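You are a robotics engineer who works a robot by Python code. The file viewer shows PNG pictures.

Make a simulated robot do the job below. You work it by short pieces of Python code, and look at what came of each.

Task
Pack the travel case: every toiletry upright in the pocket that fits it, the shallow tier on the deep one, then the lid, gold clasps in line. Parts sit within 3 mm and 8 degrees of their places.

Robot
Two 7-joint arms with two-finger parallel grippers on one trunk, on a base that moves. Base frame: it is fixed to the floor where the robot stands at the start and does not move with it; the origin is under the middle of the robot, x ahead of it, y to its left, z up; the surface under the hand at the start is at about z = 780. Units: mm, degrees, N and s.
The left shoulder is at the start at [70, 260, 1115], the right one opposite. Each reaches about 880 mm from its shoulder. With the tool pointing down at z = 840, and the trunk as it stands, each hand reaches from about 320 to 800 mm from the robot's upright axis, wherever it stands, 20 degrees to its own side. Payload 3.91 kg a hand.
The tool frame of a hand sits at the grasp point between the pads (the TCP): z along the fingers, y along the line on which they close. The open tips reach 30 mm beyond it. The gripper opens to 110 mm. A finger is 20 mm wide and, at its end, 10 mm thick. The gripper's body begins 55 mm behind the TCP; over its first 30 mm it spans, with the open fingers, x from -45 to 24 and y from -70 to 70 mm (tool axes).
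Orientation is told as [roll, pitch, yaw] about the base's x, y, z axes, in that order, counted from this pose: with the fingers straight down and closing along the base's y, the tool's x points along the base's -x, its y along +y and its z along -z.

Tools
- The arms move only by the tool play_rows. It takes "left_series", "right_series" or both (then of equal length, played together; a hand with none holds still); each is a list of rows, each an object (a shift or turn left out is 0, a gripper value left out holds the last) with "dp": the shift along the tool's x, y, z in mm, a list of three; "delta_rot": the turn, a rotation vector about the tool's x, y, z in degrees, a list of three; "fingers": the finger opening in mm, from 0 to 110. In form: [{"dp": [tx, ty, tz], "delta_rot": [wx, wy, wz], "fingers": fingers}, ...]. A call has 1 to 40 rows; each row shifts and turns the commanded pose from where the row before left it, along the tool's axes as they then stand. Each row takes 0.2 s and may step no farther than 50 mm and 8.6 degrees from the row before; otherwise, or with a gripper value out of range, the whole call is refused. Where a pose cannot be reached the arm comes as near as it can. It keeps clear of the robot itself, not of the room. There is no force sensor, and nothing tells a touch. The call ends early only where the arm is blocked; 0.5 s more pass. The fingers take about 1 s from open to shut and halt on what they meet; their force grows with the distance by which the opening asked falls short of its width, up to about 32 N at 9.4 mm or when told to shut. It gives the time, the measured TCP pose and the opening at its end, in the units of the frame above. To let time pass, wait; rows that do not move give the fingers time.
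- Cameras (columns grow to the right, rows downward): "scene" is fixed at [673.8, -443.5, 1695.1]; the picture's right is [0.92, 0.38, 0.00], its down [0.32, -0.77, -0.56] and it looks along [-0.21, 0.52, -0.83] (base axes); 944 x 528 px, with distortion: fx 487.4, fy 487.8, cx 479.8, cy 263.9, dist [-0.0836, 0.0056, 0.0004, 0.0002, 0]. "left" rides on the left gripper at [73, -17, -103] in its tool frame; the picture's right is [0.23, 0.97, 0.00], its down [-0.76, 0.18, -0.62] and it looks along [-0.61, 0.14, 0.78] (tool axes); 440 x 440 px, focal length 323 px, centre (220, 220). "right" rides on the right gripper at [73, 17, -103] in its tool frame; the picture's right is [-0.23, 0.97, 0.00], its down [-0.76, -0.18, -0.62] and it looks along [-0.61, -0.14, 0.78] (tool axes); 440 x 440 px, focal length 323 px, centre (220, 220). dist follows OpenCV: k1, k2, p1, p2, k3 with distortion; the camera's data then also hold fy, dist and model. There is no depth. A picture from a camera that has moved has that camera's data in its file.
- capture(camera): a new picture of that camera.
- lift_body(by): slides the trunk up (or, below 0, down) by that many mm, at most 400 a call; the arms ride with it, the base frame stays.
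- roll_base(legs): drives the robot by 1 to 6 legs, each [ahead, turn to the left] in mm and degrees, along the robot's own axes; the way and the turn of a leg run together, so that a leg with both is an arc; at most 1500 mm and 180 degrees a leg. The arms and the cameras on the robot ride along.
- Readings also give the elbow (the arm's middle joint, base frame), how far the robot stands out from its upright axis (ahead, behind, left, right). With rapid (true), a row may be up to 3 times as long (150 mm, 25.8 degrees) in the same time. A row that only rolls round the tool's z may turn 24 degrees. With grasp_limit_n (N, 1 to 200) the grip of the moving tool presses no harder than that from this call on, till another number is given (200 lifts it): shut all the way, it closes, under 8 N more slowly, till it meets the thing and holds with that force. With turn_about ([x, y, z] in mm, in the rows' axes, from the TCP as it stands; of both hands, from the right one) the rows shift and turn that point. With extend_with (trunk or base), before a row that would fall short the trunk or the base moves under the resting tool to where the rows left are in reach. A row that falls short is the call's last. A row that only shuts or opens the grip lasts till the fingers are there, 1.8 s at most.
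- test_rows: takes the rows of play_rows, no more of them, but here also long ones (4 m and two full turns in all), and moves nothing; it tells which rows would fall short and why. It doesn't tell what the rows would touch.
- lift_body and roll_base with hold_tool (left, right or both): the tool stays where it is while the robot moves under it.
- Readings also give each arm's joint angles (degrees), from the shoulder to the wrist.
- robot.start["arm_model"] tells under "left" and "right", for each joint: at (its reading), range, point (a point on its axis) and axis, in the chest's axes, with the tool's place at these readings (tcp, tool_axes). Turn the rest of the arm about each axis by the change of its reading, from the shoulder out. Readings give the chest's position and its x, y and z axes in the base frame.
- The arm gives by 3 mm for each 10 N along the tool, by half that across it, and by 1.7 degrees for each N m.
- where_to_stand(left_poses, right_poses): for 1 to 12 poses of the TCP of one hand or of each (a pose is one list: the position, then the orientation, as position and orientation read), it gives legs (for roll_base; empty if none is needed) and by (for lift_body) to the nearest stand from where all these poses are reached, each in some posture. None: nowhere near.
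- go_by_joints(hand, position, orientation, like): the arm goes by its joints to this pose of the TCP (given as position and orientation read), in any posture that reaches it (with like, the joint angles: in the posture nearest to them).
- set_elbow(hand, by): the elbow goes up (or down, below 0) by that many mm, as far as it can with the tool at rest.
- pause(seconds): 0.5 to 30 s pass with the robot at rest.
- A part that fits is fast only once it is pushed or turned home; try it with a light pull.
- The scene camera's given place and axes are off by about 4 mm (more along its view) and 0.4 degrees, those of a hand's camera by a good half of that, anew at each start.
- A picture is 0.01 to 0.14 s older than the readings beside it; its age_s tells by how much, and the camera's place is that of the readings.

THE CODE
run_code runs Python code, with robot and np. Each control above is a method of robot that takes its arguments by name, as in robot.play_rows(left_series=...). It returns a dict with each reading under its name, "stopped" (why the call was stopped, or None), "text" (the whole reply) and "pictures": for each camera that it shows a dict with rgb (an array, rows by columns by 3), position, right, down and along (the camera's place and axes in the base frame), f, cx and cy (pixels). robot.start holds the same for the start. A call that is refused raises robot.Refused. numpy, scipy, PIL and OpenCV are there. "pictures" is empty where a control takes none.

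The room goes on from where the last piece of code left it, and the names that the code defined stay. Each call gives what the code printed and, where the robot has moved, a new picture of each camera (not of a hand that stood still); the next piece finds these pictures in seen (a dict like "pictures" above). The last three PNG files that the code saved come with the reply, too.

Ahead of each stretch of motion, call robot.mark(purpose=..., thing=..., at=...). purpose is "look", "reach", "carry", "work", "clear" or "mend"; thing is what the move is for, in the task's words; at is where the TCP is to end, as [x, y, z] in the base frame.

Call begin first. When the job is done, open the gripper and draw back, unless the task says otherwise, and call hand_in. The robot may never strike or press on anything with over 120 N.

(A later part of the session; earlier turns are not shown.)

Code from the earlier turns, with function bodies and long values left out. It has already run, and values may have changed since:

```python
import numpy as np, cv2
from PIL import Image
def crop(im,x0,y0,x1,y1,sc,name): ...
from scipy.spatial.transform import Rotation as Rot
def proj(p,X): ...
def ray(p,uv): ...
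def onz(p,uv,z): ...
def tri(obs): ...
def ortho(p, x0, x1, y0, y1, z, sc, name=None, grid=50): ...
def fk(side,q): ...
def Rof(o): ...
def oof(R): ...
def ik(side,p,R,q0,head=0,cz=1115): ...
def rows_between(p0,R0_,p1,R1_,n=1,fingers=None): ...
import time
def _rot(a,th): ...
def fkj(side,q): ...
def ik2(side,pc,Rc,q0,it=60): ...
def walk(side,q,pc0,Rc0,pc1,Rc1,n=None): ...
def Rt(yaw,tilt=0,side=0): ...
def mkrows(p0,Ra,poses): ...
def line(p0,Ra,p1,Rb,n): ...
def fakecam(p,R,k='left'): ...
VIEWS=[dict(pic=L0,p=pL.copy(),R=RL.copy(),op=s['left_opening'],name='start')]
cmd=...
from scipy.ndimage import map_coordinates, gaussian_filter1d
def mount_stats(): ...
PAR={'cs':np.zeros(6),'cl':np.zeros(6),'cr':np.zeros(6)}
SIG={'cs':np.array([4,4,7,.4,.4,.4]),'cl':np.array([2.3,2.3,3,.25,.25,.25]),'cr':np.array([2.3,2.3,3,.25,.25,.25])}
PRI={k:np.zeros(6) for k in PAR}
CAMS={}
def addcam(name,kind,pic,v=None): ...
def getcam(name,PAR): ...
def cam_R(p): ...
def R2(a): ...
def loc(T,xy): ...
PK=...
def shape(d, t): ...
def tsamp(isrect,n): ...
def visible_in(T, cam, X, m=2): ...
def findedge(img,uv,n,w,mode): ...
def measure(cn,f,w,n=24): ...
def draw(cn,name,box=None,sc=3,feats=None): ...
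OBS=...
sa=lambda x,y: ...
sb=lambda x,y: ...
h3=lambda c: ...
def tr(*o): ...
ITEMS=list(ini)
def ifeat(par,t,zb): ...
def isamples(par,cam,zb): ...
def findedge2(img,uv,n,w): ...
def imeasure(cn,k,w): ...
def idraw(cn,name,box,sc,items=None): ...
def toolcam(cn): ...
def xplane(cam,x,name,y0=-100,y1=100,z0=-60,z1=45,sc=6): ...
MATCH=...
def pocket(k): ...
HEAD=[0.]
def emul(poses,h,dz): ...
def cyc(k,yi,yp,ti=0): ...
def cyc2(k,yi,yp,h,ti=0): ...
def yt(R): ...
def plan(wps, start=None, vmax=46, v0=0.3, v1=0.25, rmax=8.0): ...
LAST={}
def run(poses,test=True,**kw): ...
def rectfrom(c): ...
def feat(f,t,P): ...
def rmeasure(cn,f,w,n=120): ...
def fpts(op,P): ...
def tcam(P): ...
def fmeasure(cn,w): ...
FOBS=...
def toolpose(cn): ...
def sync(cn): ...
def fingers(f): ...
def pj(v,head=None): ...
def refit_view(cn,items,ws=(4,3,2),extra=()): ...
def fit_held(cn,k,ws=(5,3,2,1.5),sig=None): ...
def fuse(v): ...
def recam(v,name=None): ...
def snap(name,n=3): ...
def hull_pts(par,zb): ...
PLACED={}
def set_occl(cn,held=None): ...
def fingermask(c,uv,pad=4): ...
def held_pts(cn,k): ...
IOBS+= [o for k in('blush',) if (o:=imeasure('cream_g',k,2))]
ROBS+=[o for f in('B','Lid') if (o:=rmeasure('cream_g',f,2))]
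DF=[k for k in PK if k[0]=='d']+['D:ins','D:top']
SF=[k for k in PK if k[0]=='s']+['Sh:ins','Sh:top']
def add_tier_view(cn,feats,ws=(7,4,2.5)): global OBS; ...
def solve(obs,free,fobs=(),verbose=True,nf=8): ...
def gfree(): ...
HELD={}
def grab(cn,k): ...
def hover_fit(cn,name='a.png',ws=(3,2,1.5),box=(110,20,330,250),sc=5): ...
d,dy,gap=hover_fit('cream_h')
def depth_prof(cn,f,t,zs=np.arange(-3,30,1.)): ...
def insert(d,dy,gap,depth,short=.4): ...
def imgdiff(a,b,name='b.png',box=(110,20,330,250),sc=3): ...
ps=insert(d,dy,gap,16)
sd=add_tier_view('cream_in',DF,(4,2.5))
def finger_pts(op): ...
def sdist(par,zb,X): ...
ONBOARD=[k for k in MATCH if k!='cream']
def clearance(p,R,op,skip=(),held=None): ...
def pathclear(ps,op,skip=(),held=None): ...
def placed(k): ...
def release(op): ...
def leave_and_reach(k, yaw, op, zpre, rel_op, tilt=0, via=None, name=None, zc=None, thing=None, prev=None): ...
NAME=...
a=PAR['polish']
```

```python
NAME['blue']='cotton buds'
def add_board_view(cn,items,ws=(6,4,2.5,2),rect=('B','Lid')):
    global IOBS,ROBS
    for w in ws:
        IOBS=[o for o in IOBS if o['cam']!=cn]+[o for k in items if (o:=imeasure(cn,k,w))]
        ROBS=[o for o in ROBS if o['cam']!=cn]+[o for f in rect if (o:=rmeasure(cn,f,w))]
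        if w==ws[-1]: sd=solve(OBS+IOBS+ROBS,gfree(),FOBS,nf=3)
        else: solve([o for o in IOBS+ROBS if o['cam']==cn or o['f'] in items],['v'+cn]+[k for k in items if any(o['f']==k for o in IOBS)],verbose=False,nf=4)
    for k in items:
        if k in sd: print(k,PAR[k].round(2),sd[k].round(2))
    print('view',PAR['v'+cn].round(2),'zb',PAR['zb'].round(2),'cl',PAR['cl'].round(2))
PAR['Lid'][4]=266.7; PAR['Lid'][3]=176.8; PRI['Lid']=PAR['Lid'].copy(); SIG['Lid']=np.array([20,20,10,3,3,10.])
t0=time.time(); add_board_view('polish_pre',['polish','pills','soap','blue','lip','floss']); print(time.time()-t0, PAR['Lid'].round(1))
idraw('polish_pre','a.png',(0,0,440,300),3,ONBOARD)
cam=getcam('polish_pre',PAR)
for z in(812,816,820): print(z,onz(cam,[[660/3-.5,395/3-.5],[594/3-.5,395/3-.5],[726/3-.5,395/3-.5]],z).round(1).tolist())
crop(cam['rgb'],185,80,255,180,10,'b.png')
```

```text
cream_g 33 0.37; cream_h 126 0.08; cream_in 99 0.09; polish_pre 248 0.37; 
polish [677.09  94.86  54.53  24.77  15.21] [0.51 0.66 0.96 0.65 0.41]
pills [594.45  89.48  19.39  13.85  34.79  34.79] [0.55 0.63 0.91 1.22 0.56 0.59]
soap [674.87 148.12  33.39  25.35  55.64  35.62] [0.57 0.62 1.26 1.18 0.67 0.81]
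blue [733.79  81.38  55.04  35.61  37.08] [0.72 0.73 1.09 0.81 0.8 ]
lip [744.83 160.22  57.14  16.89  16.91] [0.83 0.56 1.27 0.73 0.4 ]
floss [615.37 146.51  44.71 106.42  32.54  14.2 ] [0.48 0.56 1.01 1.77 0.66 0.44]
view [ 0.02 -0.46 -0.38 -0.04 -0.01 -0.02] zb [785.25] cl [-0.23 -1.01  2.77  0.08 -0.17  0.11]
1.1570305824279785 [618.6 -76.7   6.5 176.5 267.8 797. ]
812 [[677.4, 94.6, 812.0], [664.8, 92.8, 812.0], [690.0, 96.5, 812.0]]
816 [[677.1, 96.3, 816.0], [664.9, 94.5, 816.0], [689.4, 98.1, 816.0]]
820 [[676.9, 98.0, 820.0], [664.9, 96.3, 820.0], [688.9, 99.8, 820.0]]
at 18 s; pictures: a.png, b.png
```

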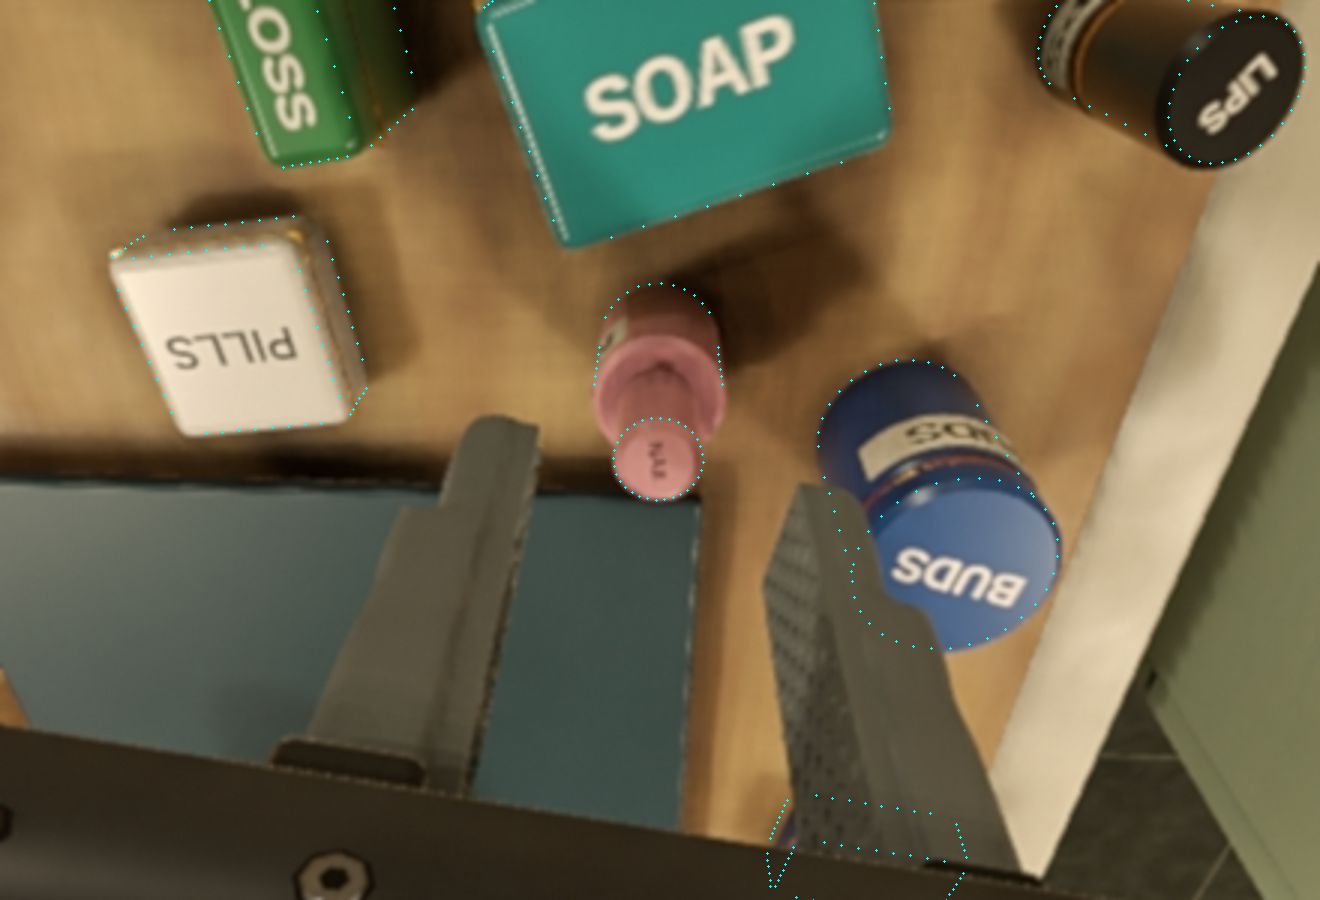

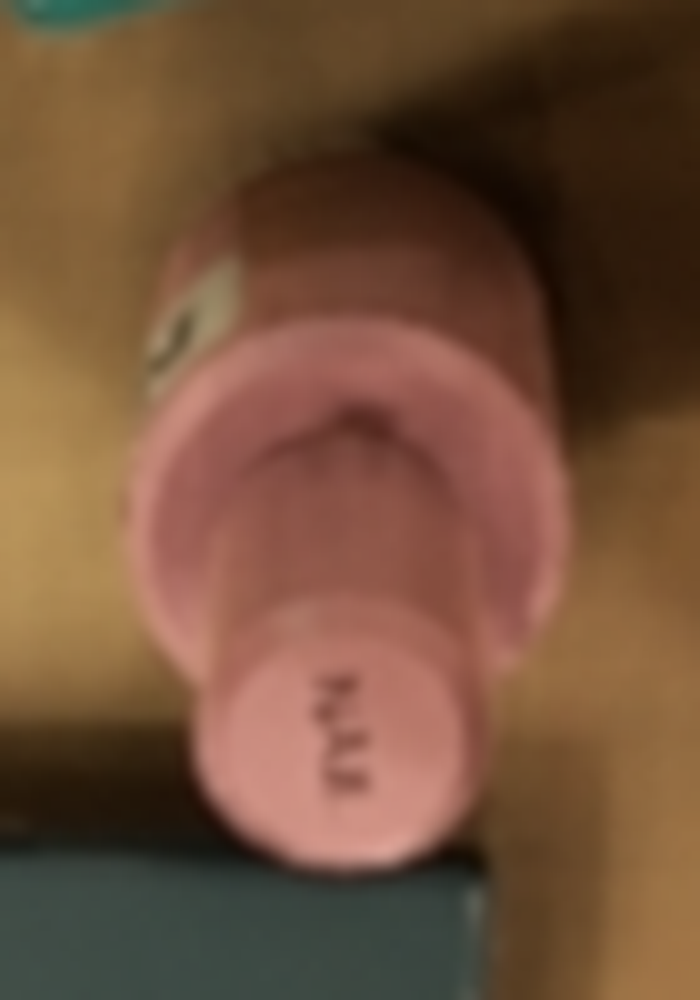

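```python
for k,p_ in MATCH.items(): print(k,PAR[p_][2:].round(1),PAR[k][-2:].round(1),'h %.1f'%PAR[k][2])
DEV=[np.array([.45,-.06,-.29]),np.array([.45,.01,.43])]
def dev(cn):
    v=[v for v in VIEWS if v['name']==cn][-1]; return toolpose(cn)[0]-v['cmd'][0]
def expect(cn): return .5*dev(cn)+.5*np.mean(DEV[-4:],0)
def grasp(k,tipz,op,yaw=None,tilt=0,force=14,cn=None,off=(0,0)):
    cn=cn or k+'_pre'; a=PAR[k]; y,t=yt(cmd[1]); yaw=y if yaw is None else yaw
    R=Rt(yaw,tilt); tip=np.r_[a[:2]+off,tipz]; ov=PAR['zb'][0]+a[2]-tipz
    p=tip-R@[0,0,30]-expect(cn)
    top=PAR['zb'][0]+a[2]; zmid=min(cmd[0][2]-2,p[2]+ov+10)
    ps=plan([([p[0],p[1],zmid],yaw,tilt,4,op),(p,yaw,tilt,0,op)],vmax=26,v0=.4)
    cl=pathclear(ps,op,[k]); own=pathclear(ps,op); print('clearance',cl,own); assert own[0]>1.2
    ps.append((ps[-1][0],ps[-1][1],0))
    robot.mark(purpose='reach',thing=NAME[k],at=p.tolist())
    run(ps,grasp_limit_n=force); ONBOARD.remove(k); v=snap(k+'_g'); set_occl(k+'_g')
    # earlier sightings of the thing belong to its place before the grip
    k0=k+'0'; ITEMS.append(k0); PAR[k0]=PAR[k].copy(); PRI[k0]=PRI[k].copy(); SIG[k0]=SIG[k].copy()
    for o in IOBS:
        if o['f']==k: o['f']=k0
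    return v
def after_grasp(k,others):
    cn=k+'_g'
    m=CAMS[cn]['occ'].copy(); cv2.fillConvexPoly(m,cv2.convexHull(proj(getcam(cn,PAR),hull_pts(PAR[k],PAR['zb'][0])).astype(np.int32)),1); CAMS[cn]['occ']=m
    add_board_view(cn,others,(3,2)); CAMS[cn]['occ']=CAMS[cn]['occ_placed']
    DEV.append(dev(cn)); print('dev',DEV[-1].round(2)); grab(cn,k); idraw(cn,'a.png',(60,0,380,260),4,[k]+others)
grasp('polish',817,32); after_grasp('polish',['soap','blue','pills'])
```

```text
cream [53.2] [50.5 50.3] h 40.2
wax [46.7] [43.4 44.5] h 34.8
blue [39.6] [35.6 37.1] h 55.0
orange [33.9] [34.5 26.8] h 45.8
polish [26.6] [24.8 15.2] h 54.5
lip [20.9] [16.9 16.9] h 57.1
floss [35.6 17.7] [32.5 14.2] h 44.7
soap [58.9 38.9] [55.6 35.6] h 33.4
plast [49.7 30. ] [46.5 26.6] h 43.2
scent [42. 24.] [38.1 20. ] h 53.1
powder [59.9] [56.1 57.5] h 17.5
pills [37.9 38.1] [34.8 34.8] h 19.4
buffer [62.9 24.2] [60.  20.6] h 20.3
green [29.5] [25.9 25.9] h 18.0
balm [36.7] [33.  33.8] h 18.6
lens [29.8 56.4] [52.7 25.9] h 18.6
eye [46.  69.5] [66.3 42.5] h 17.3
blush [49.3] [45.5 46.1] h 18.6
clearance (9.9, 'blue', 3) (3.5, 'polish', 1)
5 rows; stopped None pos [676.1  95.3 847.7] err [-0.8  0.6  0.8] [-0.3   0.03  0.2 ] open 23.9 q [98, -9, -133, 36, -67, 40, 46]
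cream_h 126 0.08; cream_in 99 0.09; polish_pre 248 0.35; polish_g 119 0.42; 
soap [674.8  147.94  33.37  25.26  55.42  36.26] [0.42 0.46 1.13 0.78 0.54 0.54]
blue [734.05  80.95  55.49  35.8   37.28] [0.59 0.64 0.72 0.71 0.64]
pills [594.34  88.93  19.31  13.99  34.62  34.98] [0.47 0.53 0.66 0.9  0.44 0.42]
view [ 0.07 -0.47 -0.28 -0.04 -0.01 -0.04] zb [785.32] cl [-0.17 -1.01  2.74  0.08 -0.15  0.09]
dev [-0.15  1.19 -0.13]
polish [676.93  93.87  53.77  24.72  15.46] sd [0.2  0.39 0.57 0.58 0.27] bottom in tool [-1.82  0.37 61.43]
at 20 s; pictures: scene, left, a.png
```

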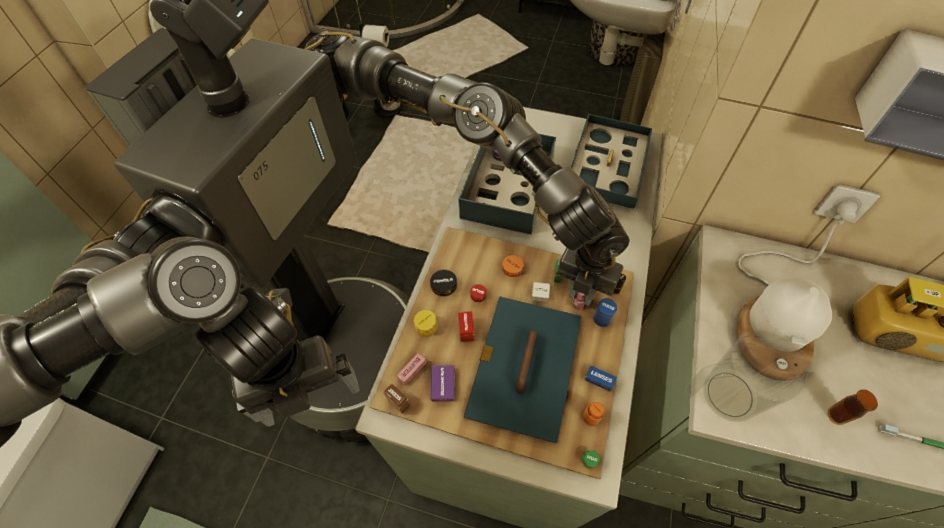

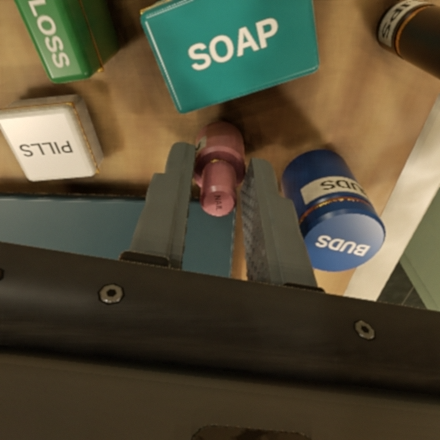

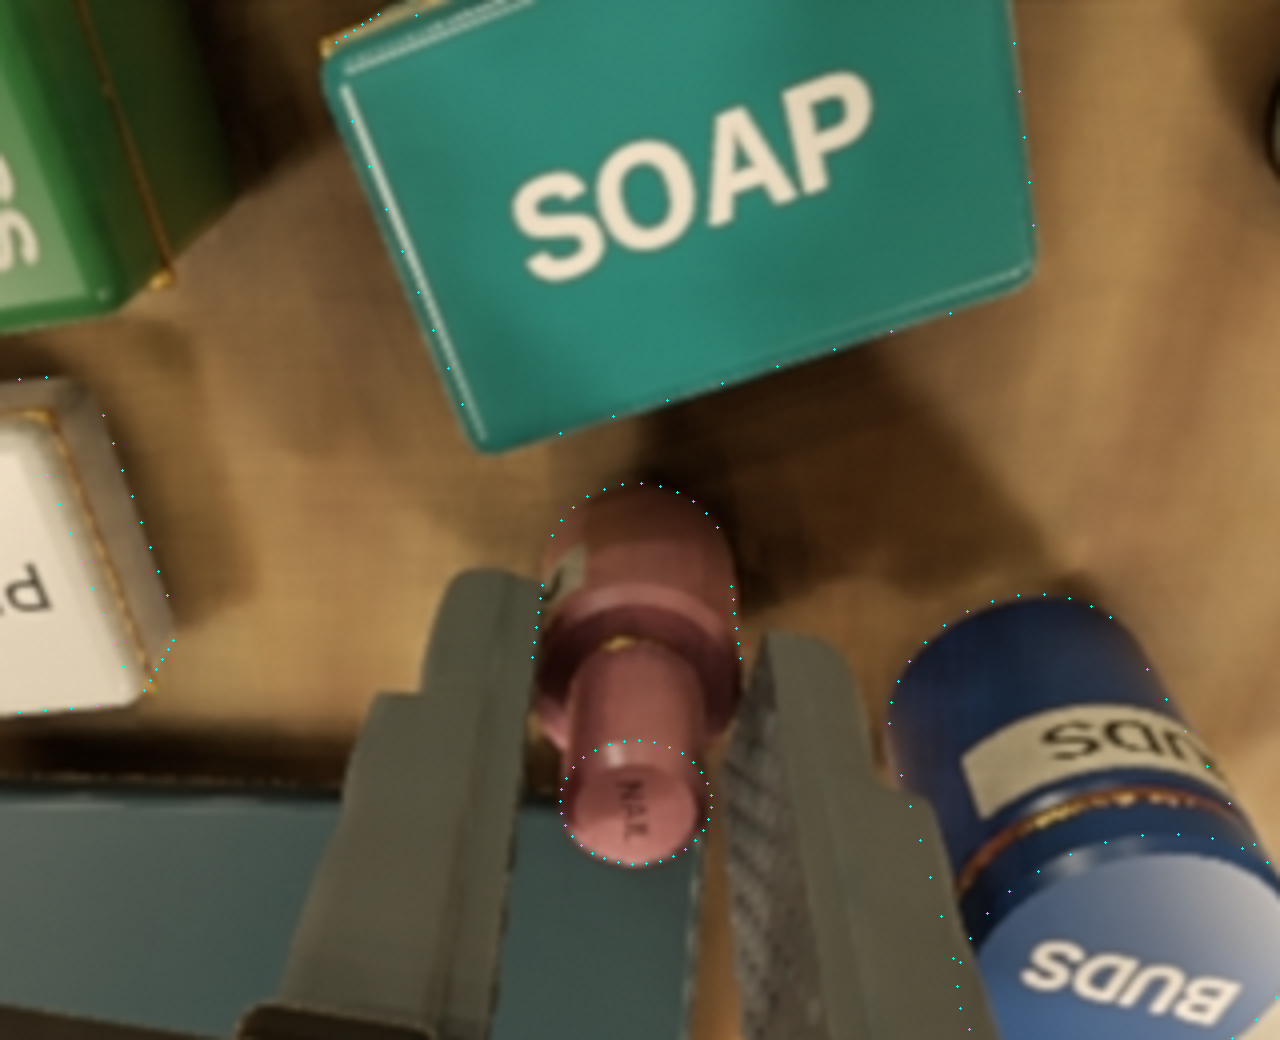

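```python
p,R=toolpose('polish_g'); a=PAR['polish']; tgt=cmd[0]+np.r_[(a[:2]-p[:2])*.7,-10]
print(clearance(tgt,cmd[1],33,['polish']))
robot.mark(purpose='mend',thing='nail polish',at=tgt.tolist())
ps=[fingers(33),(cmd[0]+(tgt-cmd[0])*[1,1,.5],cmd[1],33),(tgt,cmd[1],33),(tgt,cmd[1],0)]
run(ps); snap('polish_g2'); cn='polish_g2'; set_occl(cn); k='polish'
add_board_view(cn,['soap','blue','pills'],(3,2)); DEV.append(dev(cn)); print('dev',DEV[-1].round(2)); grab(cn,k); idraw(cn,'a.png',(60,0,380,260),4,[k,'soap','blue','pills'])
```

```text
[(8.3, 'blue'), (15.4, 'soap'), (18.7, 'lid')]
4 rows; stopped None pos [676.8  94.1 836.2] err [-0.2  0.8 -0.7] [-0.01 -0.1   0.1 ] open 24.0 q [97, -9, -133, 36, -66, 39, 46]
cream_in 99 0.09; polish_pre 248 0.33; polish_g 119 0.32; polish_g2 110 0.30; 
soap [674.7  147.82  33.28  25.38  55.28  36.54] [0.36 0.41 1.09 0.63 0.52 0.49]
blue [734.13  80.63  55.34  35.96  37.34] [0.52 0.6  0.58 0.65 0.56]
pills [594.21  88.66  19.27  13.9   34.57  35.  ] [0.43 0.48 0.52 0.71 0.38 0.33]
view [ 0.26 -0.26 -0.37 -0.02 -0.03 -0.04] zb [785.31] cl [-0.12 -1.    2.72  0.07 -0.13  0.08]
dev [0.12 0.72 0.04]
polish [677.57  93.68  53.58  24.74  15.41] sd [0.21 0.37 0.51 0.61 0.28] bottom in tool [-0.32  0.36 51.61]
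at 23 s; pictures: scene, left, a.png
```

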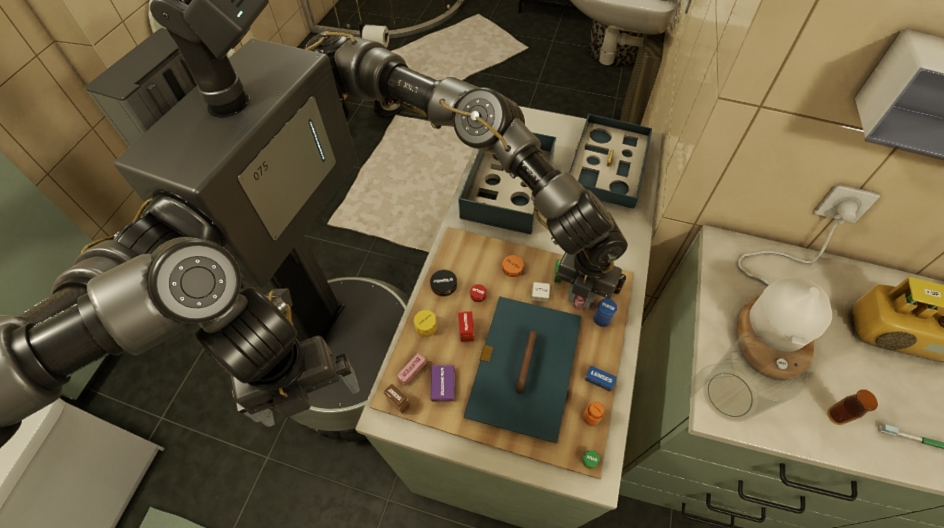

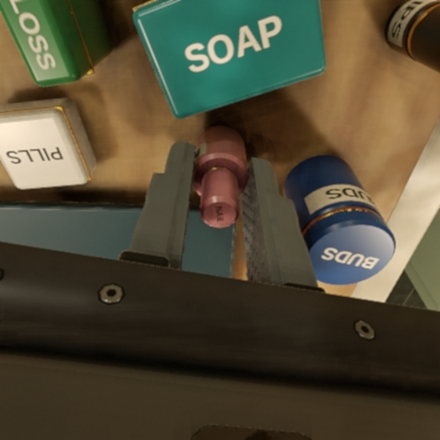

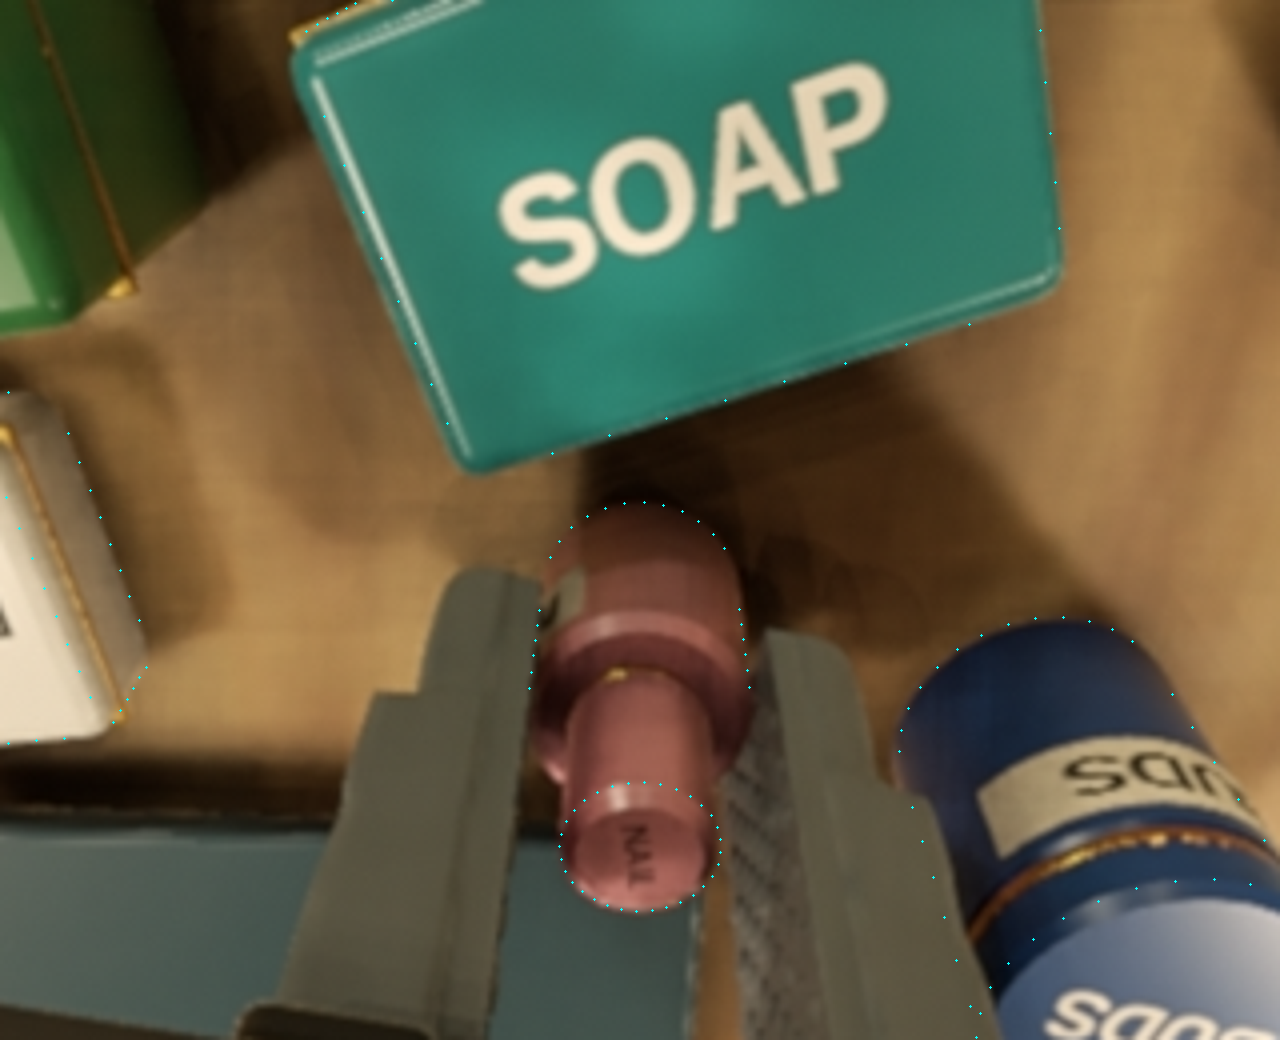

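```python
def shoulder():
    h=HEAD[0]; return 269*np.array([np.cos(np.radians(75+h)),np.sin(np.radians(75+h))])
def carry(yaw,gap=10,zb_clear=None,via=None,lift=None,tilt=None,dry=False):
    k=HELD['k']; pk_=pocket(MATCH[k]); y,t=yt(cmd[1]); tilt=t if tilt is None else tilt; R=Rt(yaw,tilt); c=cmd[0].copy()
    tgt=pk_+[0,0,gap]-R@HELD['b']-np.mean(DEV[-4:],0); dzb=-(R@HELD['b'])[2]
    zb_clear=zb_clear or (864 if MATCH[k][0]=='d' else 850); zc=zb_clear+dzb
    wps=[([c[0],c[1],zc],y,t,lift or 35)]+[([v[0],v[1],zc],v[2],tilt,v[3]) for v in(via or [])]+[([tgt[0],tgt[1],zc],yaw,tilt,20),(tgt,yaw,tilt,0)]
    ps=plan(wps,v0=.22,v1=.12)
    cl=pathclear(ps,LAST['left_opening'],[k],HELD['pts']); t_=robot.test_rows(left_series=mkrows(cmd[0],cmd[1],ps))['text']; print('carry clearance',cl,t_)
    if dry: return ps
    assert cl[0]>2.5 and 'every row' in t_
    robot.mark(purpose='carry',thing=NAME[k],at=(tgt-[0,0,gap+(16 if MATCH[k][0]=='d' else 8)]).tolist())
    run(ps,test=False); return look_pocket(k+'_h')
def measure_target(cn,w=2.5):
    # the visible arc of the pocket under the held thing
    c=CAMS[cn]; occ=c['occ']; c['occ']=cv2.erode(occ,np.ones((5,5),np.uint8)); o=measure(cn,MATCH[HELD['k']],w,64); c['occ']=occ; return o
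def look_pocket(cn,target=True):
    global OBS
    k=HELD['k']; snap(cn); set_occl(cn,HELD['pts']); F=[f for f in (DF if MATCH[k][0]=='d' else SF) if f not in [MATCH[x] for x in PLACED]]
    for w in(6,4,2.5):
        ob=[o for f in F if (o:=measure(cn,f,w,32))]; solve(ob,['v'+cn],verbose=False,nf=4)
    if target and (o:=measure_target(cn)): ob=[x for x in ob if x['f']!=o['f']]+[o]; print('target arc',len(o['t']))
    OBS=[o for o in OBS if o['cam']!=cn]+ob; solve(OBS+IOBS+ROBS,gfree(),FOBS,nf=3)
    print('view',PAR['v'+cn].round(2),'dev',dev(cn).round(2),'pocket',PAR[MATCH[k]].round(1),'D',PAR['D'].round(2),'Sh',PAR['Sh'].round(2))
    draw(cn,'b.png',(0,0,440,300),2,F)
    return hover_fit(cn)
d,dy,gap=carry(-84)
```

```text
carry clearance (11.3, 'Dwall', 10) every row is in reach
13 rows; stopped None pos [393.3 256.6 865. ] err [ 0.8 -0.1  0.7] [ 0.31 -0.07 -0.  ] open 24.0 q [112, 38, -118, 135, -68, 2, 99]
target arc 27
polish_pre 248 0.33; polish_g 119 0.32; polish_g2 110 0.29; polish_h 127 0.08; 
view [-0.12  0.06 -0.4  -0.01 -0.01  0.01] dev [0.14 0.36 0.75] pocket [ -40.  -100.    26.9] D [422.5  360.73   6.05 802.62 851.27] Sh [638.1  532.56   3.14 796.77 819.1 ]
shift in hand since grip [ 0.17 -0.16  0.  ] | to pocket [0.36 0.04] (tool [-0.    0.36] ) dyaw 0.00 gap 10.8 tips over insert 32.4
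at 26 s; pictures: scene, left, b.png, a.png
```

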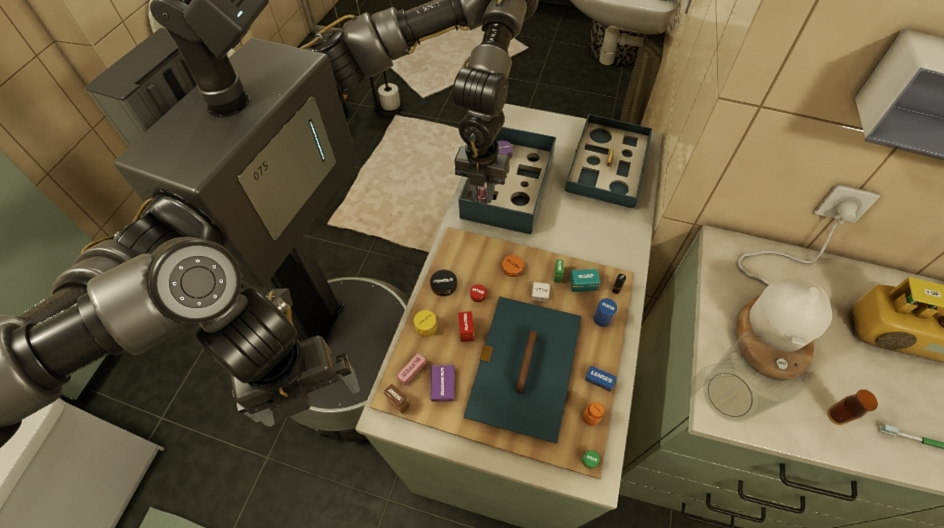

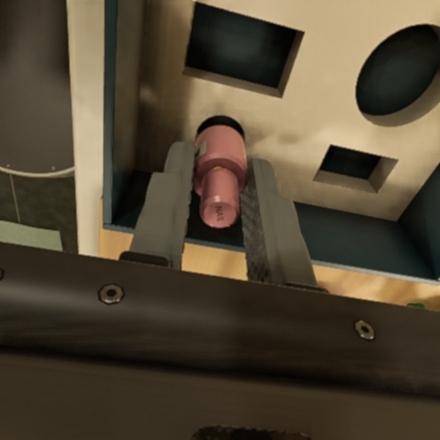

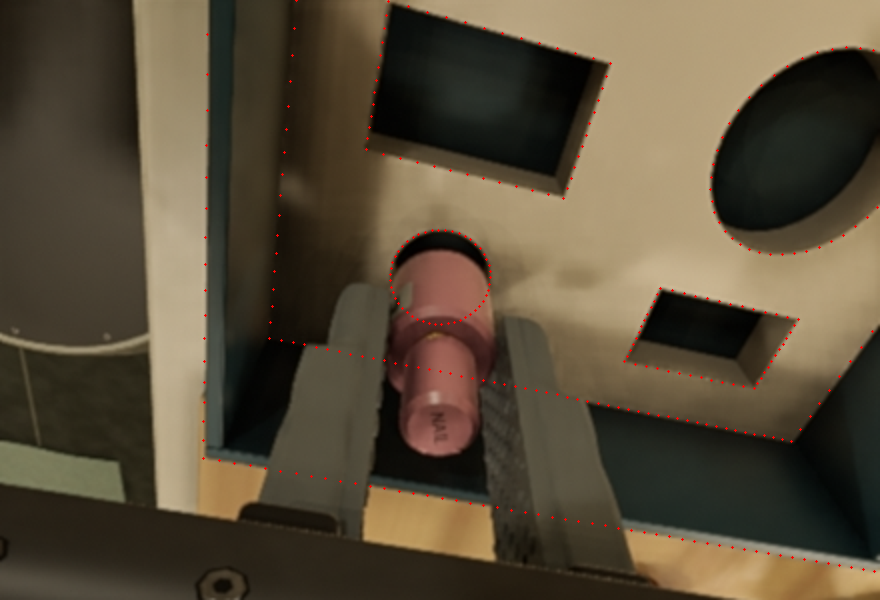

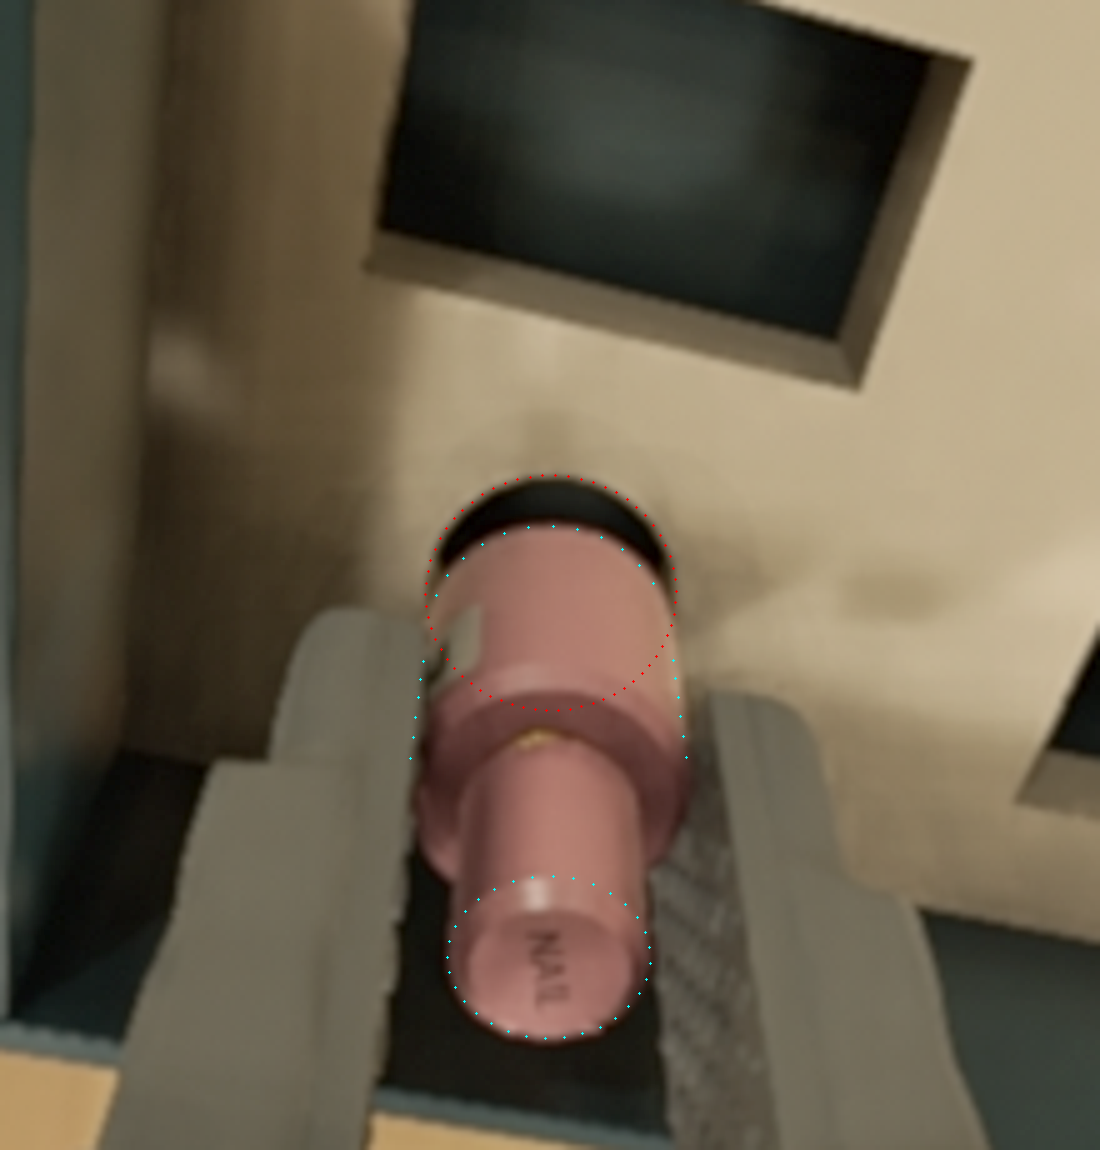

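```python
def slip(a,b):
    # shift of the held thing's top between two hand pictures, in px
    P=HELD['pts']; n=len(P)//3; uv=proj(tcam(PAR),P[2*n:]); c=uv.mean(0); uv=c+(uv-c)*.9
    m=np.zeros((440,440),np.uint8); cv2.fillConvexPoly(m,cv2.convexHull(uv.astype(np.int32)),1)
    def hp(cn):
        g=CAMS[cn]['img'].mean(2); return cv2.GaussianBlur(g,(0,0),.8)-cv2.GaussianBlur(g,(0,0),2.5)
    A,B=hp(a),hp(b); ys,xs=np.nonzero(m); va=A[ys,xs]-A[ys,xs].mean(); best=(-2,0,0)
    for st,rg_,c0 in((1,12,(0,0)),(.25,1,None)):
        c0=c0 or best[1:]
        for dx in np.arange(-rg_,rg_+.01,st)+c0[0]:
            for dy_ in np.arange(-rg_,rg_+.01,st)+c0[1]:
                vb=map_coordinates(B,[ys+dy_,xs+dx],order=1); vb=vb-vb.mean(); sc=va@vb/np.sqrt((va@va)*(vb@vb)+1e-9)
                if sc>best[0]: best=(sc,dx,dy_)
    return np.round(best,2)
def put(d,dy,gap,short=.3,tipmin=1.3):
    k=HELD['k']; cn=VIEWS[-1]['name']; depth=16 if MATCH[k][0]=='d' else 8
    p,R=toolpose(cn); tips=(finger_pts(30)@R.T+p)[:,2].min()-pocket(MATCH[k])[2]
    short=max(short,gap+depth-(tips-tipmin))
    e=(dev(cn)-expect(cn)); ps=insert(d+e[:2],dy,gap-e[2],depth,short); print('short of floor %.1f'%short)
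    run(ps); c2=k+'_in'; snap(c2); set_occl(c2,HELD['pts']); F=[f for f in (DF if MATCH[k][0]=='d' else SF) if f not in [MATCH[x] for x in PLACED]+[MATCH[k]]]
    for w in(4,2.5):
        ob=[o for f in F if (o:=measure(c2,f,w,32))]; solve(ob,['v'+c2],verbose=False,nf=4)
    OBS.extend(ob); p2,R2_=toolpose(c2); B=p2+R2_@HELD['b']; s_=slip(cn,c2); DEV.append(dev(c2))
    print('in: bottom vs pocket',(B-pocket(MATCH[k])).round(2),'dev',dev(c2).round(2),'slip px',s_,'opening',LAST['left_opening'])
    imgdiff(cn,c2,'c.png',sc=2)
    return np.hypot(*s_[1:])<1.3 and B[2]-pocket(MATCH[k])[2]<-depth+short+1.2
def pre_check(k,items):
    cn=k+'_pre'; set_occl(cn); old=PAR[k].copy(); add_board_view(cn,items); print('moved',(PAR[k]-old).round(1)); idraw(cn,'a.png',(0,0,440,280),2,ONBOARD)
ok=put(d,dy,gap)
if ok:
    leave_and_reach('soap',25.4-180,50,870,31); pre_check('soap',['soap','floss','pills','blue','lip'])
```

```text
short of floor 0.3
6 rows; stopped None pos [393.2 257.2 838.3] err [0.3 0.5 0.2] [0.3  0.03 0.1 ] open 24.0 q [108, 38, -119, 134, -67, -2, 98]
in: bottom vs pocket [  0.33  -0.47 -16.08] dev [0.34 0.12 0.01] slip px [0.98 0.   0.  ] opening 24.0
path clearance (10.6, 'Dwall', 1) own (2.7, 'polish*', 0)
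1 rows; stopped None pos [393.3 257.1 838.4] err [0.4 0.4 0.3] [0.3  0.03 0.1 ] open 30.8 q [108, 38, -119, 134, -67, -2, 98]
13 rows; stopped None pos [674.  148.  870.6] err [-0.7  0.2  0.6] [0.09 0.04 0.  ] open 49.8 q [103, 0, -132, 49, -65, 37, -12]
polish_g2 110 0.27; polish_h 127 0.07; polish_in 87 0.08; soap_pre 186 0.51; 
soap [674.5  148.02  33.14  25.39  55.15  36.49] [0.3  0.35 0.74 0.48 0.36 0.36]
floss [615.04 146.07  44.37 106.31  32.7   13.99] [0.39 0.45 0.82 1.74 0.64 0.45]
pills [594.    88.84  18.87  13.88  34.69  35.14] [0.4  0.43 0.48 0.68 0.37 0.31]
blue [733.81  80.65  54.92  36.36  37.76] [0.4  0.53 0.5  0.55 0.42]
lip [743.97 159.78  57.66  16.98  17.07] [0.47 0.4  0.96 0.61 0.42]
view [ 0.27 -0.08 -0.62 -0.02  0.   -0.03] zb [785.6] cl [-0.06 -0.93  2.61  0.05 -0.11  0.06]
moved [-0.2  0.2 -0.1  0.  -0.2 -0.1]
at 31 s; pictures: scene, left, c.png, a.png
```

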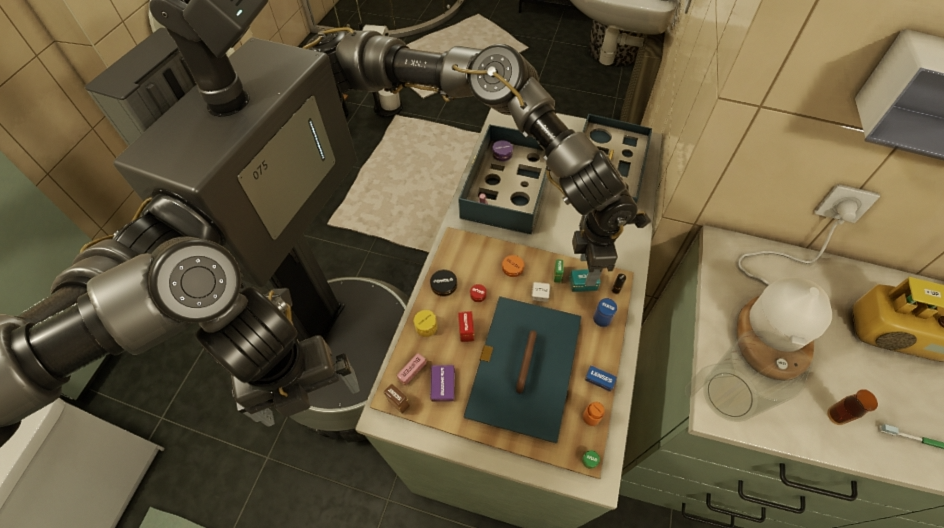

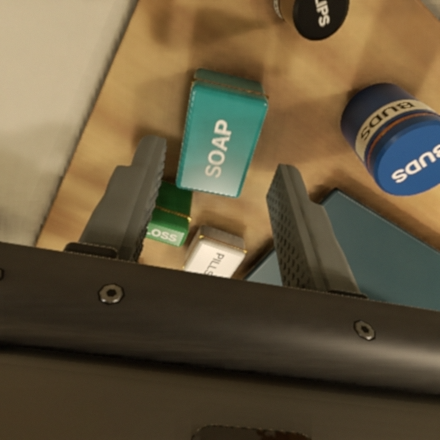

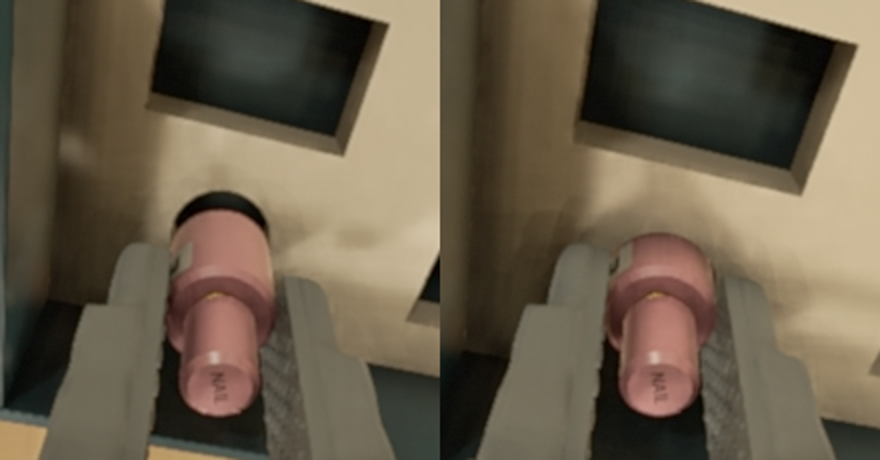

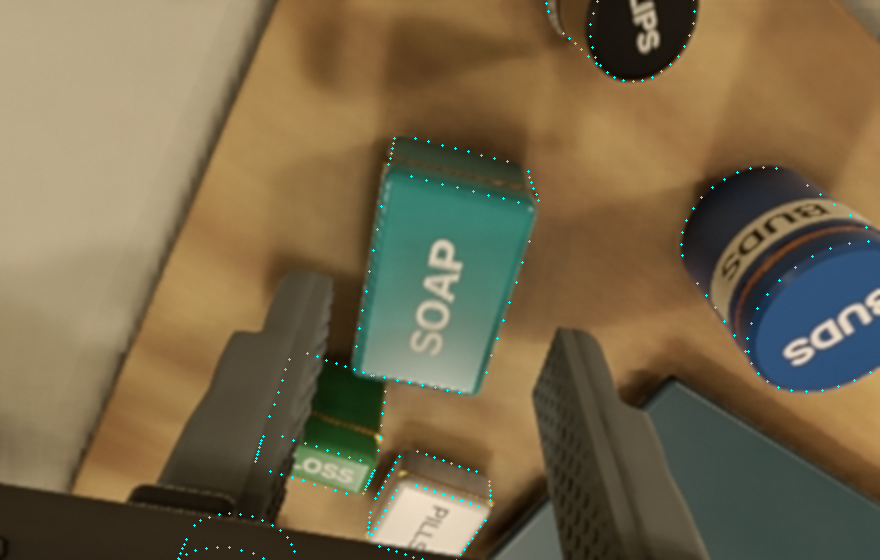

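```python
def after_grasp(k,others,wexp=None):
    cn=k+'_g'
    m=CAMS[cn]['occ'].copy(); cv2.fillConvexPoly(m,cv2.convexHull(proj(getcam(cn,PAR),hull_pts(PAR[k],PAR['zb'][0])).astype(np.int32)),1); CAMS[cn]['occ']=m
    add_board_view(cn,others,(3,2)); CAMS[cn]['occ']=CAMS[cn]['occ_placed']
    DEV.append(dev(cn)); print('dev',DEV[-1].round(2)); b=grab(cn,k); idraw(cn,'c.png',(110,20,330,250),3,[k]+others)
    w=wexp or PAR[k][-1]; print('dyaw in hand %.2f'%HELD['dyaw'])
    return abs(LAST['left_opening']-w)<2.5 and np.hypot(b[0]+np.tan(np.radians(-HELD['tilt']))*(b[2]-30)*0,b[1])<12
def place_yaw(near):
    # tool yaw that lines the held box up with its pocket
    k=HELD['k']; q=PAR[MATCH[k]]; want=PAR[PK[MATCH[k]][0]][2]+(0 if q[2]>=q[3] else 90); m=90 if abs(q[2]-q[3])<2 else 180
    y=want-HELD['dyaw']; return y+m*np.round((near-y)/m)
grasp('soap',805.6,50,yaw=PAR['soap'][3]-180)
if after_grasp('soap',['blue','lip']): d,dy,gap=carry(place_yaw(-174),lift=28)
```

```text
clearance (30.0, 'blue', 2) (6.5, 'soap', 1)
5 rows; stopped None pos [673.  148.7 835.3] err [-1.4  1.   0.1] [0.18 0.09 0.01] open 36.3 q [99, 0, -129, 46, -66, 33, -14]
polish_h 127 0.08; polish_in 87 0.08; soap_pre 186 0.50; soap_g 69 0.37; 
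blue [733.61  80.53  54.71  36.49  37.93] [0.35 0.5  0.46 0.51 0.38]
lip [744.   159.63  56.72  17.14  17.64] [0.4  0.37 0.91 0.48 0.41]
view [-0.21 -0.52 -0.38 -0.03  0.05 -0.02] zb [785.84] cl [ 0.02 -0.98  2.58  0.07 -0.07  0.05]
dev [-0.27  0.83 -0.15]
soap [674.21 148.63  32.93  25.77  54.73  36.56] sd [0.27 0.31 0.49 0.74 0.37 0.32] bottom in tool [1.400e-01 4.000e-02 4.921e+01]
dyaw in hand 180.41
carry clearance (11.8, 'Dwall', 10) every row is in reach
13 rows; stopped None pos [458.4 408.7 863.1] err [1.  0.6 1.3] [-0.3  -0.03  0.11] open 36.3 q [117, 55, -128, 114, -70, 8, -30]
target arc 5
polish_in 87 0.08; soap_pre 186 0.49; soap_g 69 0.37; soap_h 134 0.09; 
view [ 0.78 -0.37 -0.43 -0.02 -0.07  0.01] dev [ 0.77 -0.2   0.51] pocket [39.9 44.1 59.  38.9] D [422.28 360.99   6.   802.7  851.45] Sh [637.92 532.59   3.1  796.89 819.32]
shift in hand since grip [ 0.31 -0.13 -0.  ] | to pocket [-1.27  1.1 ] (tool [-1.16 -1.22] ) dyaw -0.36 gap 10.4 tips over insert 29.6
at 37 s; pictures: scene, left, c.png, b.png, a.png
```

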